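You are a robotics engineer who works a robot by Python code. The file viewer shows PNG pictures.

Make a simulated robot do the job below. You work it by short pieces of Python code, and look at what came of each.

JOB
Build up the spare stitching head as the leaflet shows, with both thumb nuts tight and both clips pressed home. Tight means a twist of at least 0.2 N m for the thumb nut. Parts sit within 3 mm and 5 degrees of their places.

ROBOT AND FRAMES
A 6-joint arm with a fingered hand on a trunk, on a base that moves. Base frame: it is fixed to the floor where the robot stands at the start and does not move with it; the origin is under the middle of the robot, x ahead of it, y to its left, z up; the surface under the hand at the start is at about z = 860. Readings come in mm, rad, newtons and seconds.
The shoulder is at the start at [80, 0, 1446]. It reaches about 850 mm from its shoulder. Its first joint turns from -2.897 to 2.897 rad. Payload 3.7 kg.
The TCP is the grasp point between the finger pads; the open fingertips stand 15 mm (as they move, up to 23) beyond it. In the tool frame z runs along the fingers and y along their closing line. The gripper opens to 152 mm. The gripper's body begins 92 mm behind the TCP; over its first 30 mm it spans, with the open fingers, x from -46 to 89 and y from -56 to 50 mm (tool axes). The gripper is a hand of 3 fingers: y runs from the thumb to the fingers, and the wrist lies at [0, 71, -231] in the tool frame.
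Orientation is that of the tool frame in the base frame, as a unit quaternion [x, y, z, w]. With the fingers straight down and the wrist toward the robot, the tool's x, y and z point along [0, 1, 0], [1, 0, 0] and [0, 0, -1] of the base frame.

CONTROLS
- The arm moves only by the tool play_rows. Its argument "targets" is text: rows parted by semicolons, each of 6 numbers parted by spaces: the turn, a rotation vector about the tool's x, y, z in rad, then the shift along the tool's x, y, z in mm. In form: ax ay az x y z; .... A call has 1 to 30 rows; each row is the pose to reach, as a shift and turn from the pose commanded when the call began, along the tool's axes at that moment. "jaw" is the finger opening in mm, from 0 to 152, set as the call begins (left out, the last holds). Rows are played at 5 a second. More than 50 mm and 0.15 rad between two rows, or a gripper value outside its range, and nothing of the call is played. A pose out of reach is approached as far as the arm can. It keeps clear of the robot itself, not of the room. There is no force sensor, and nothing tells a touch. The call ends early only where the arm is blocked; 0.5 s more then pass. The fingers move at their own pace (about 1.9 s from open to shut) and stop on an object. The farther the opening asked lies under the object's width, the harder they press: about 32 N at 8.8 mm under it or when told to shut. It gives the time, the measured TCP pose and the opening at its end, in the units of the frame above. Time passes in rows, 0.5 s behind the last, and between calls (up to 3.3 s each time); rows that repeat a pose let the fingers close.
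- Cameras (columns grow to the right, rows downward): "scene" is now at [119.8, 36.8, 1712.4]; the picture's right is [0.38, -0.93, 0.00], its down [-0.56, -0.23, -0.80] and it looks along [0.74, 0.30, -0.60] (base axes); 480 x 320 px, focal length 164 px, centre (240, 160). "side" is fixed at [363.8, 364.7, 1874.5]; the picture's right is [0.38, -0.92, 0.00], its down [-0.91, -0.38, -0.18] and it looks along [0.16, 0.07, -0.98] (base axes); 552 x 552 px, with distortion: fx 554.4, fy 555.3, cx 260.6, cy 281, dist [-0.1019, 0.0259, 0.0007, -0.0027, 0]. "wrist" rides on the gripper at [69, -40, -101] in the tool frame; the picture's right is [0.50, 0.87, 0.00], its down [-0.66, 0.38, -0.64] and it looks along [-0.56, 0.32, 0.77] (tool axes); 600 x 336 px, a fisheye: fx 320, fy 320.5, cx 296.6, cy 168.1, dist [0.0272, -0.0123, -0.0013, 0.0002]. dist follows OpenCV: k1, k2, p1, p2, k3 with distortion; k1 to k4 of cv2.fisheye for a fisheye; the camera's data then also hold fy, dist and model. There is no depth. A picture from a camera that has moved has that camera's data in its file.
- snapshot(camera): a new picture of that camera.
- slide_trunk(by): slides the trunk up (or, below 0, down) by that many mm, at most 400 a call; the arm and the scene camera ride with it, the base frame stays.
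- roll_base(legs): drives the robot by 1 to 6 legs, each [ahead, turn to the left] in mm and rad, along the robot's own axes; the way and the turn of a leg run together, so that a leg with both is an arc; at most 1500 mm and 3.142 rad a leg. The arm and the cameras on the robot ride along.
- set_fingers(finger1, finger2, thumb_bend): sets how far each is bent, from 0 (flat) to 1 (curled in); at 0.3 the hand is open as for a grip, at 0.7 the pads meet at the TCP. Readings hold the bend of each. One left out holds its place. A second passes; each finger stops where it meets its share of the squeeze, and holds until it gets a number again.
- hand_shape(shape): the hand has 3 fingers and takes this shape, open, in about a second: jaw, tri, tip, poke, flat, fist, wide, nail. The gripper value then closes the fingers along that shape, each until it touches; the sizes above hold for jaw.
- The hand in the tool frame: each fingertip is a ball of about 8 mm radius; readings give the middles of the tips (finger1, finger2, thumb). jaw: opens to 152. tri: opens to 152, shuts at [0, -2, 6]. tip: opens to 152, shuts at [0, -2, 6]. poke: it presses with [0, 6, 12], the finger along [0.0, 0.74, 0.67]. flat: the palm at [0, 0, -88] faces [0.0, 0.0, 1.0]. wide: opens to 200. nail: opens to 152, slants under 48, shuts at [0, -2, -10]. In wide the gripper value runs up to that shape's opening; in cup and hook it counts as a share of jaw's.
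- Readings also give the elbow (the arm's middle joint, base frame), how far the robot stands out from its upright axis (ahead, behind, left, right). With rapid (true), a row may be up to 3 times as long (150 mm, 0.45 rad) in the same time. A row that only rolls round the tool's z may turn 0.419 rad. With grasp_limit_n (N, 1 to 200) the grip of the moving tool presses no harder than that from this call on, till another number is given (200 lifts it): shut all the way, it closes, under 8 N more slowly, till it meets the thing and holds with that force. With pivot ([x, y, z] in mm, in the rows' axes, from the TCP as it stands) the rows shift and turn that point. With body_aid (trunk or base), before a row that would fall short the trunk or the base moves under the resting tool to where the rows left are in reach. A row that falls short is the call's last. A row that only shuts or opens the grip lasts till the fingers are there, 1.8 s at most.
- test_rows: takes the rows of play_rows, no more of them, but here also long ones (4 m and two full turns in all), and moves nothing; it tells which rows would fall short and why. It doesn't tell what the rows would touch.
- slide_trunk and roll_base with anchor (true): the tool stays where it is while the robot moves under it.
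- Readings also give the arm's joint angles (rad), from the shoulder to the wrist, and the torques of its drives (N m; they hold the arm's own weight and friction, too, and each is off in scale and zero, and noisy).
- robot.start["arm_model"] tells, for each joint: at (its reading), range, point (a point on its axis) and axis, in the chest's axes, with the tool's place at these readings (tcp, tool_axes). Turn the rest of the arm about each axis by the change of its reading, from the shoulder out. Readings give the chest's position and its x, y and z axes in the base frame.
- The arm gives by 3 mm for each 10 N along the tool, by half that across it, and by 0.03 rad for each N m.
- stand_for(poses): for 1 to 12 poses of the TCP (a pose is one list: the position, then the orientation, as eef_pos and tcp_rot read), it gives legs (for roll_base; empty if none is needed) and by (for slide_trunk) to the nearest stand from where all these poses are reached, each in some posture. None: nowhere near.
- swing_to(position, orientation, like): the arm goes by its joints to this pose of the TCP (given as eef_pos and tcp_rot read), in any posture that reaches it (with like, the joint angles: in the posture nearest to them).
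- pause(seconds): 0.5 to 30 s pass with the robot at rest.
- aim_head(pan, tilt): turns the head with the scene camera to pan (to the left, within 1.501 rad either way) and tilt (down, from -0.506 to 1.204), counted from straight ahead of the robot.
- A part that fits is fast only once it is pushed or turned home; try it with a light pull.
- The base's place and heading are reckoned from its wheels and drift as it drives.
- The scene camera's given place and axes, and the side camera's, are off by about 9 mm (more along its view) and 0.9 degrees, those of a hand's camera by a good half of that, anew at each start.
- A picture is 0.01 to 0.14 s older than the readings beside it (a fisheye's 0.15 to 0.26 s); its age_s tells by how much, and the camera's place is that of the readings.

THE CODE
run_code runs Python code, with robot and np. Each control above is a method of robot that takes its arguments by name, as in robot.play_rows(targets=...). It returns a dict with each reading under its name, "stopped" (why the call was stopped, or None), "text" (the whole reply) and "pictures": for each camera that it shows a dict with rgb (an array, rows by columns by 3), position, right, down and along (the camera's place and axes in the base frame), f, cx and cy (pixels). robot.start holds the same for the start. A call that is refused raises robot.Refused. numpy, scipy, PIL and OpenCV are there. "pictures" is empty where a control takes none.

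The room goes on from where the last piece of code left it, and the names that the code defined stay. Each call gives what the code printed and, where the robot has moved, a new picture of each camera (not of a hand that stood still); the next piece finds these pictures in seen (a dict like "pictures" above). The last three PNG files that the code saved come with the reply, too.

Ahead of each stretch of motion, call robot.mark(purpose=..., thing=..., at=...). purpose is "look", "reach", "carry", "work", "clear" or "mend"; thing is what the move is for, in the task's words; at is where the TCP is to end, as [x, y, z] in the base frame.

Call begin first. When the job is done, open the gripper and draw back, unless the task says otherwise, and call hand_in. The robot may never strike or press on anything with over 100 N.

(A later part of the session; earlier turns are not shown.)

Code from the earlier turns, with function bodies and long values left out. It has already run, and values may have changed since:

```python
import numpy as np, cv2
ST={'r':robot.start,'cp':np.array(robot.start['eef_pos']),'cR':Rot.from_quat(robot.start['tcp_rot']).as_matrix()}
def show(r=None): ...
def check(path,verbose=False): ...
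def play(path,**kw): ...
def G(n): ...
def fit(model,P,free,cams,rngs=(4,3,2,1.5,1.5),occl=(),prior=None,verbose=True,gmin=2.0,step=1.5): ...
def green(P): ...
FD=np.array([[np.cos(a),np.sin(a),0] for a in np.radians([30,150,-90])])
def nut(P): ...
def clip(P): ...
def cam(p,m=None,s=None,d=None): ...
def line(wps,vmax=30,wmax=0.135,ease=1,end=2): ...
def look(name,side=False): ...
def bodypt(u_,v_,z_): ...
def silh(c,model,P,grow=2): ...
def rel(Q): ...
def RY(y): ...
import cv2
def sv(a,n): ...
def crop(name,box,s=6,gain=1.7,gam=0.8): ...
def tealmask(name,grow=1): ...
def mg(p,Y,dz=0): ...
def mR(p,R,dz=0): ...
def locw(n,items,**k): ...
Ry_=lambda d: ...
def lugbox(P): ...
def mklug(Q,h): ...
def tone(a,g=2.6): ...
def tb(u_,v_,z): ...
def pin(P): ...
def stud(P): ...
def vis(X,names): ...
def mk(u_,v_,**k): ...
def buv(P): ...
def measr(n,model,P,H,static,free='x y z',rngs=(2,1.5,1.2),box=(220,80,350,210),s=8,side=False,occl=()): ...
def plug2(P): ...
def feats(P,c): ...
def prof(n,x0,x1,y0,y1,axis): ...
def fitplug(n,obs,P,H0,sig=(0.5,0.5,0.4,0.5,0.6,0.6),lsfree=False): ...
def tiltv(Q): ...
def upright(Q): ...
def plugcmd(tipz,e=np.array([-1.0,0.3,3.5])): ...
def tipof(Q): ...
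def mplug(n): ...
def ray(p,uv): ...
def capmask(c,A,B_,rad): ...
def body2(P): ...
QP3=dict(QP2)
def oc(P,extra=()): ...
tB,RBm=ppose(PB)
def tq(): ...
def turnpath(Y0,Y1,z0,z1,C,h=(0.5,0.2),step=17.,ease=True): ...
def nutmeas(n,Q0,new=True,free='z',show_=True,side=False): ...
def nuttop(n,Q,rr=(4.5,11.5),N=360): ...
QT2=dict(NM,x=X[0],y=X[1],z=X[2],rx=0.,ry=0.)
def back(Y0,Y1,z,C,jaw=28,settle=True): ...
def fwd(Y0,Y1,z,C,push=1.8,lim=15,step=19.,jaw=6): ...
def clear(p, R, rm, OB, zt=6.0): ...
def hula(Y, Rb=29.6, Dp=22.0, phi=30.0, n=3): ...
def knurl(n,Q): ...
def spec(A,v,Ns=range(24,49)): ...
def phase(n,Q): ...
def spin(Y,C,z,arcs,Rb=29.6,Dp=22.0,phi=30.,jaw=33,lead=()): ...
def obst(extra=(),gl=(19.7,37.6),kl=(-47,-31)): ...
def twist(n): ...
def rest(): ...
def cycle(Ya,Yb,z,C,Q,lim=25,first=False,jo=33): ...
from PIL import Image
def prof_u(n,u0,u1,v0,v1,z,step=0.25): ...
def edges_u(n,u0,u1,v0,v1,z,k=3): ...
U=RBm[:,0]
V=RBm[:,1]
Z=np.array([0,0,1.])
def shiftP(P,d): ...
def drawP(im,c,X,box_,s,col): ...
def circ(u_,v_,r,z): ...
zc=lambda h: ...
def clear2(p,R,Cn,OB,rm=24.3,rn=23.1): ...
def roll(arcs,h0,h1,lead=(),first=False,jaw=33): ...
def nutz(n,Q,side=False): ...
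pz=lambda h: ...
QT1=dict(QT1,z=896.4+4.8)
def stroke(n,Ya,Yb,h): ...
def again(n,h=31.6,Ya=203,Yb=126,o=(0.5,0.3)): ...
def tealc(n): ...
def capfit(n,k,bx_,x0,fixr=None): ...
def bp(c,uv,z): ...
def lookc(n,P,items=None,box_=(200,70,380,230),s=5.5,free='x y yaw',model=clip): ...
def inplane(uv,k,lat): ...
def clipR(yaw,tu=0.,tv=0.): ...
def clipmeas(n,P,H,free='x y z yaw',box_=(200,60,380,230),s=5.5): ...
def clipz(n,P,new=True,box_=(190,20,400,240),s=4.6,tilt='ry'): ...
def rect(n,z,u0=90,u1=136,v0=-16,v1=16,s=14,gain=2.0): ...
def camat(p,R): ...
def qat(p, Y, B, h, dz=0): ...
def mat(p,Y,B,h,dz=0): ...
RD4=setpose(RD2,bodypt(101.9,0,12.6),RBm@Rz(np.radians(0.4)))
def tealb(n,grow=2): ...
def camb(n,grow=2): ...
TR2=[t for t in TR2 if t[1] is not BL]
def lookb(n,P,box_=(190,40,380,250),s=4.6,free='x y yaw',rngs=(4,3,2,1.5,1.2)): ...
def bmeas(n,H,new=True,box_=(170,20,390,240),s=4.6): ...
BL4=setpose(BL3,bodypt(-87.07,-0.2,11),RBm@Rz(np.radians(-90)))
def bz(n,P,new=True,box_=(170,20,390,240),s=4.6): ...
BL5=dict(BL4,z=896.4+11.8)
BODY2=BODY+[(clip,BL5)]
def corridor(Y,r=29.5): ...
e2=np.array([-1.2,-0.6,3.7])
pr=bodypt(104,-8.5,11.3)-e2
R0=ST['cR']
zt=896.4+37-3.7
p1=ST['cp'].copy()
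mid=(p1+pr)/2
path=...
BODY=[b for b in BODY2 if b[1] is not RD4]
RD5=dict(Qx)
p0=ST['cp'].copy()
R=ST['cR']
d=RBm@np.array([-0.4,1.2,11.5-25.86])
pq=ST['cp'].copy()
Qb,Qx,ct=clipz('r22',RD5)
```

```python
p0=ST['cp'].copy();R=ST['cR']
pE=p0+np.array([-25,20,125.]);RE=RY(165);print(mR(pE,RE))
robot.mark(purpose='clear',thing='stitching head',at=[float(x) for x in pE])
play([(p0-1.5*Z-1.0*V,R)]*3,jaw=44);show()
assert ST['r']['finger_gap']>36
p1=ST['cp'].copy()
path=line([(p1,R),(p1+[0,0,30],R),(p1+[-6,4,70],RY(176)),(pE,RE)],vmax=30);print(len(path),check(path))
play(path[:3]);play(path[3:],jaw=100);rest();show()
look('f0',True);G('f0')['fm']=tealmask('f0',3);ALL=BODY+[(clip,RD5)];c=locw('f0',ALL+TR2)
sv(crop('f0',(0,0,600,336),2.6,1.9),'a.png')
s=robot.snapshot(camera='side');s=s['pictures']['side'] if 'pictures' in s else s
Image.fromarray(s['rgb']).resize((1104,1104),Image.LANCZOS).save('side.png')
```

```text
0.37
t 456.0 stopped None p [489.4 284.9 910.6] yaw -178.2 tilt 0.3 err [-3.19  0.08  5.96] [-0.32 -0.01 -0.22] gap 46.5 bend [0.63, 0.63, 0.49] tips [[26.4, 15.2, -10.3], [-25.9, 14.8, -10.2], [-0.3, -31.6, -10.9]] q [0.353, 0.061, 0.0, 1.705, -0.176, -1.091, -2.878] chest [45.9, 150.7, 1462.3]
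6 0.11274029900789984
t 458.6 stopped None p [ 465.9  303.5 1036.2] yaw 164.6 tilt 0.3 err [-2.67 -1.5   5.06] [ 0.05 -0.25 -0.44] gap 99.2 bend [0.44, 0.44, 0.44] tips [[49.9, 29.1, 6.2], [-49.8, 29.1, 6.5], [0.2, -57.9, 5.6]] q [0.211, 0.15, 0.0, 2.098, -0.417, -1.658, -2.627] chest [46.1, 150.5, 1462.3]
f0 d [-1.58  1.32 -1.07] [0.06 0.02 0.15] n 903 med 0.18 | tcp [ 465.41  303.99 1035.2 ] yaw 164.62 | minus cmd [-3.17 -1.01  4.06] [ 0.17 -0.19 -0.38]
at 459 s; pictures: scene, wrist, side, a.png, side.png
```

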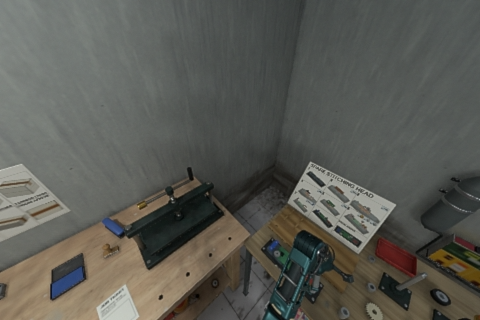

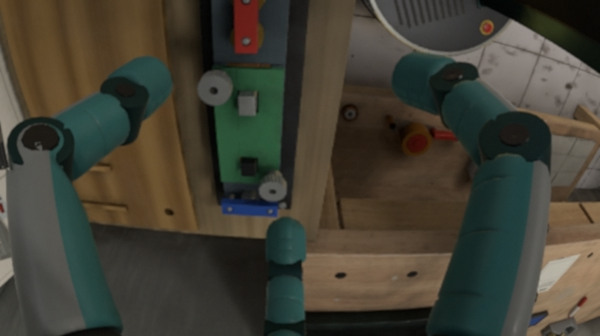

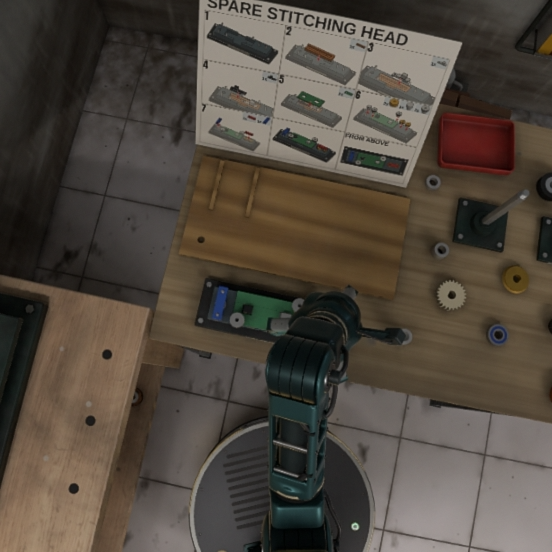

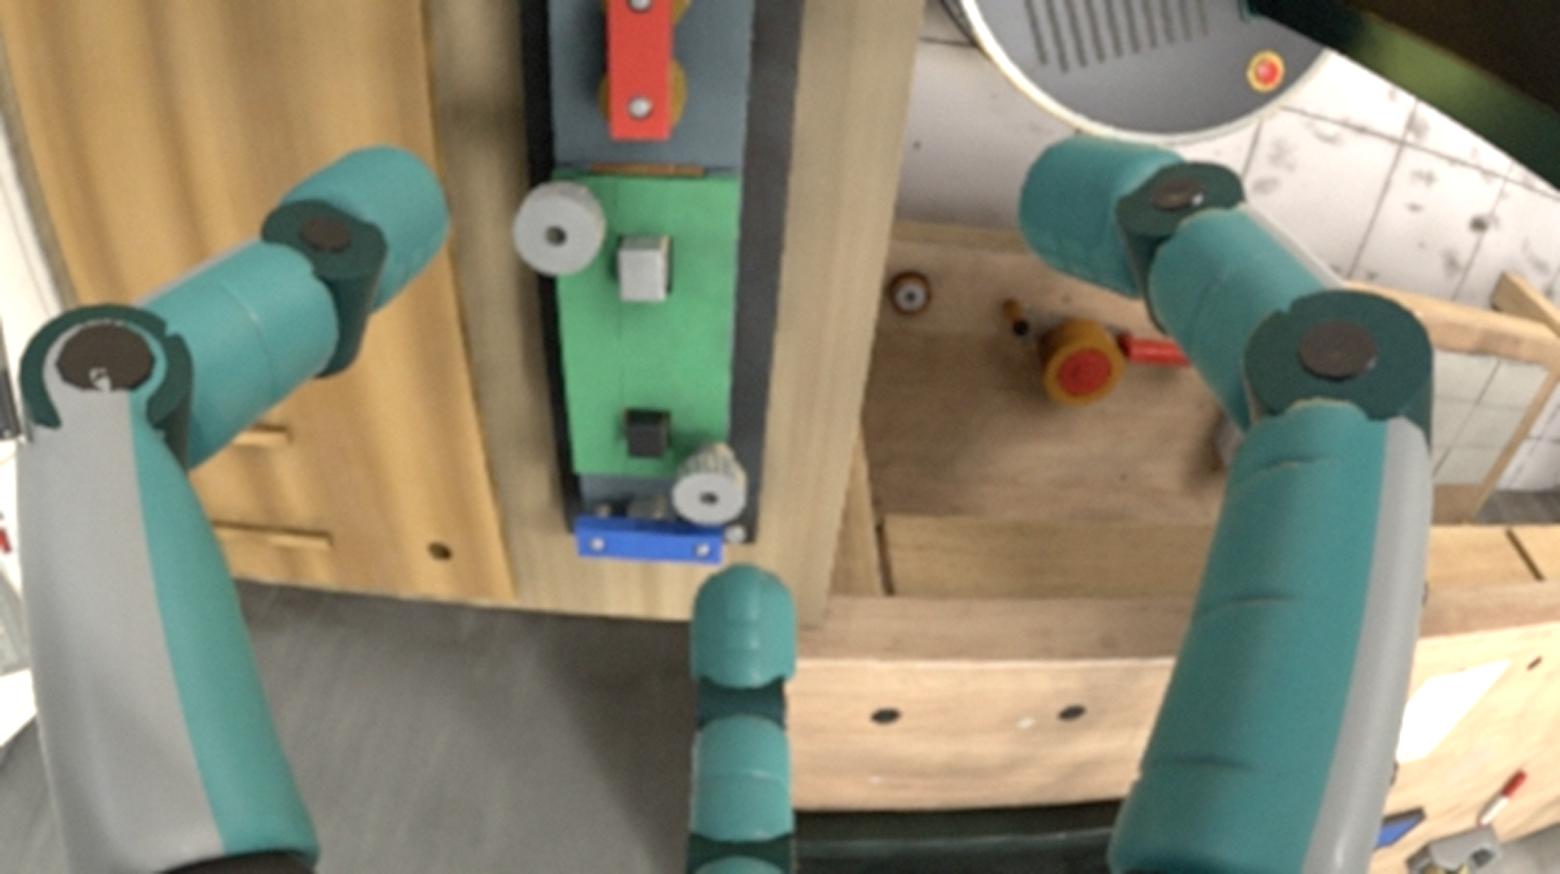

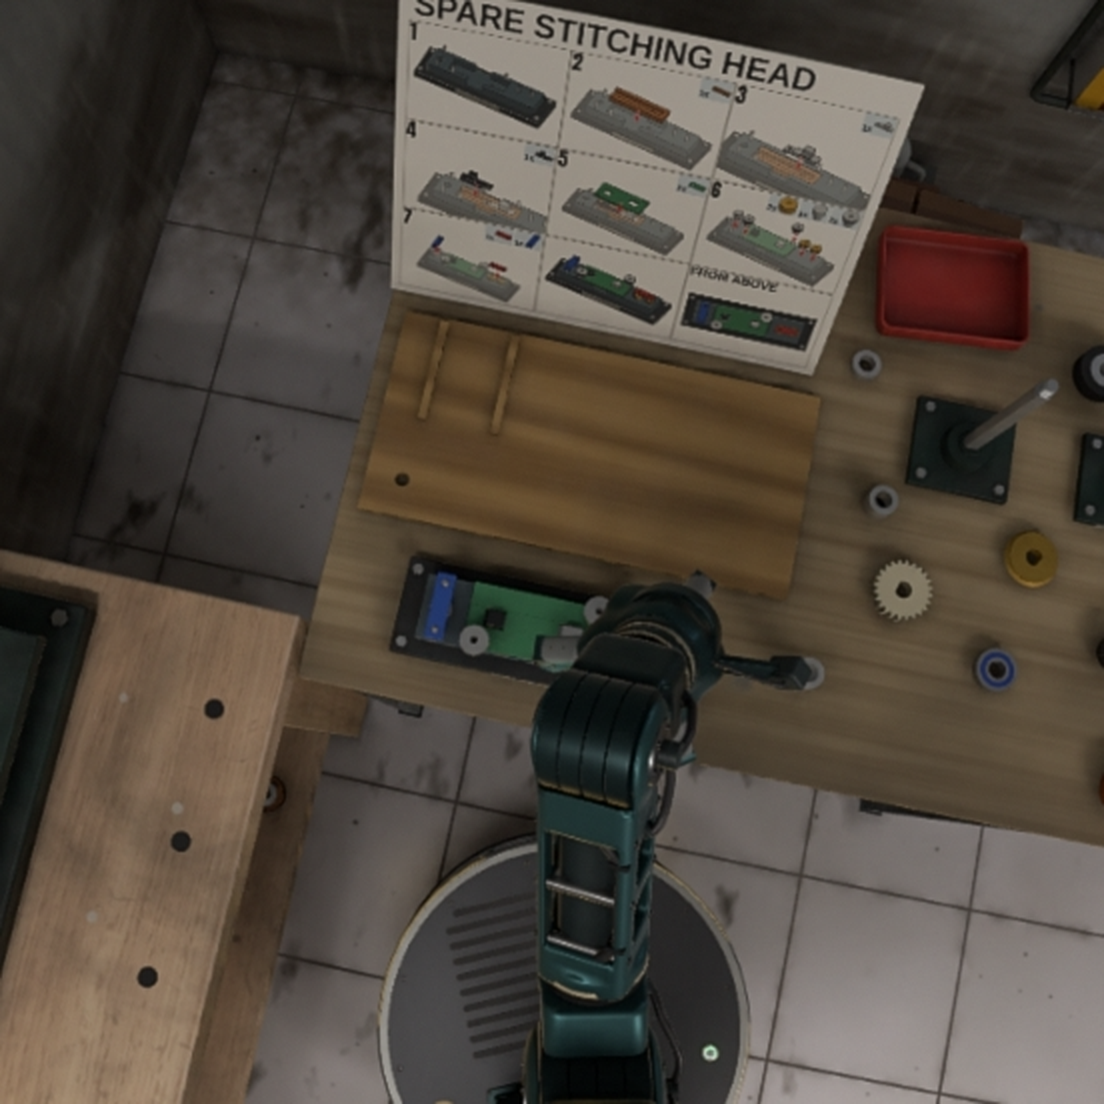

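```python
print('black lug',edges_u('f0',-52,-25,-4,4,14.7,2),'grey lug',edges_u('f0',15,45,-4,4,14.7,3))
ct=camb('f0',2);ct['fm']=ct['fm']&~silh(cam('f0'),green,QP3,0) if False else ct['fm']
for nm,m,P in (('nut right',nut,QT2),('nut left',nut,QT1),('red',clip,RD5),('blue',clip,BL5)):
    Pz=fit(m,dict(P),'z',[ct],rngs=(2,1.5,1.2),verbose=False);print(nm,np.round(rel(Pz)[0],1))
sv(rect('f0',12,u0=-115,u1=125,v0=-45,v1=45,s=6),'a.png')
s=G('r20_s') if False else None
im=robot.snapshot(camera='side');im=im['pictures']['side'] if 'pictures' in im else im
a=cv2.resize(im['rgb'][138:182,335:415],None,fx=14,fy=14,interpolation=cv2.INTER_CUBIC)
b=cv2.resize(G('b0_s')['rgb'][270:365,190:365],None,fx=6.4,fy=6.4,interpolation=cv2.INTER_CUBIC)
sv(np.clip(a.astype(float)*1.6,0,255),'b.png')
print(ST['r']['finger_gap'],ST['r']['eef_pos'])
```

```text
black lug [(4.5, -43.96), (1.9, -28.17)] grey lug [(8.1, 40.04), (6.9, 22.32), (2.1, 44.4)]
nut right [50.1 23.5  4.7]
nut left [-50.8 -23.6   4.8]
red [101.9  -0.1  13.2]
blue [-87.1  -0.2  11.4]
99.2 [465.9, 303.5, 1036.2]
at 459 s; pictures: a.png, b.png
```

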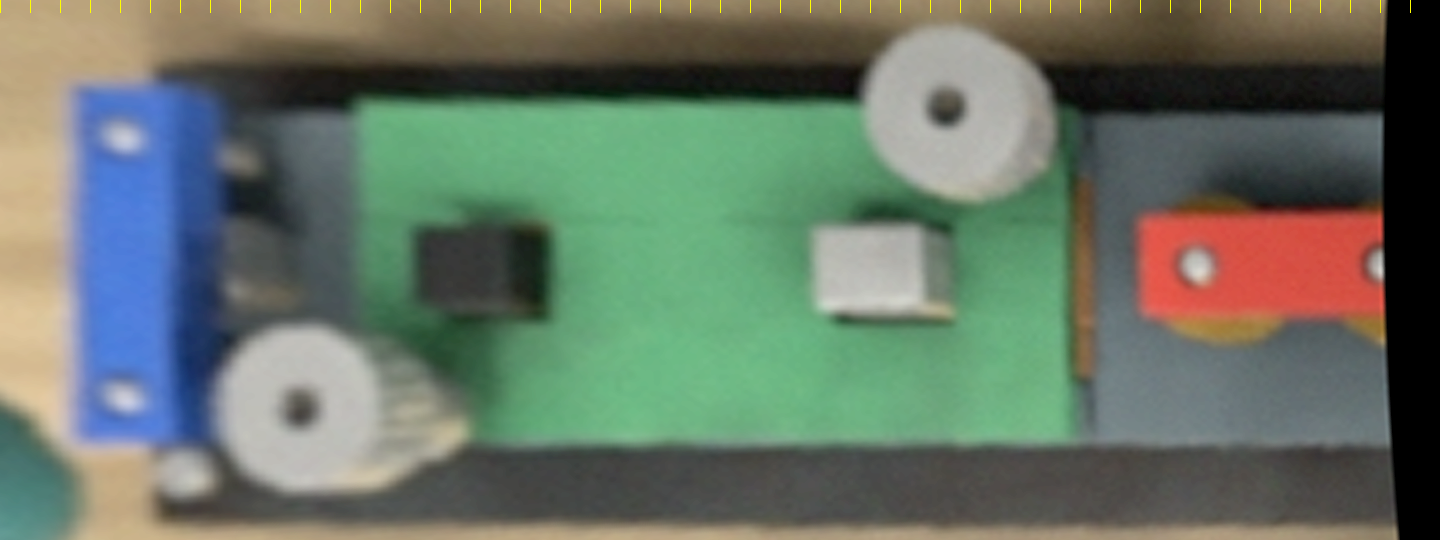

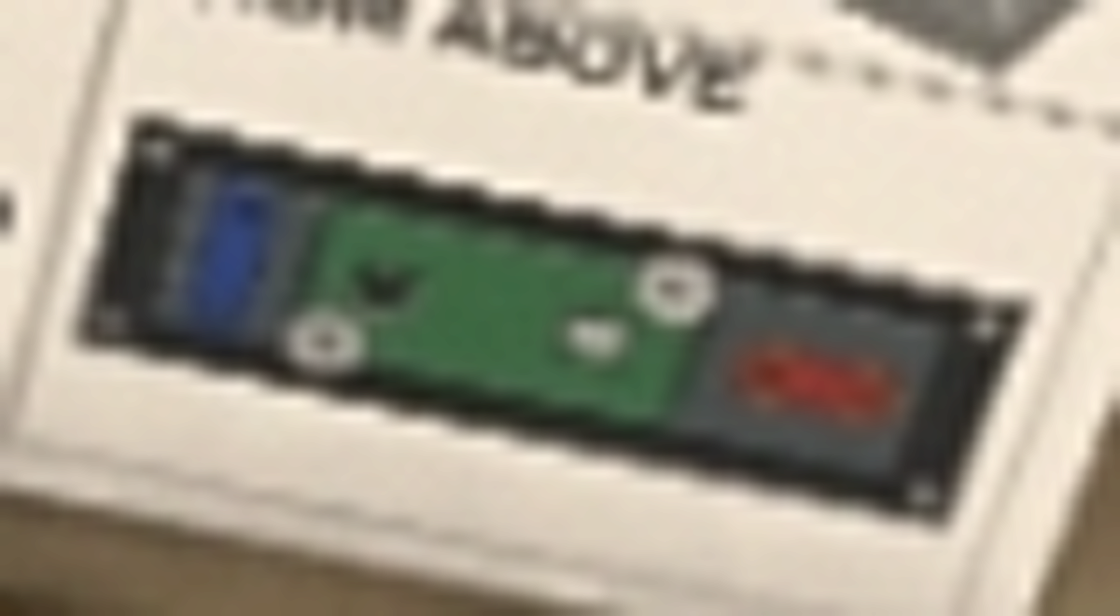

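Request:
hand_in()

```text
Handed in.
```

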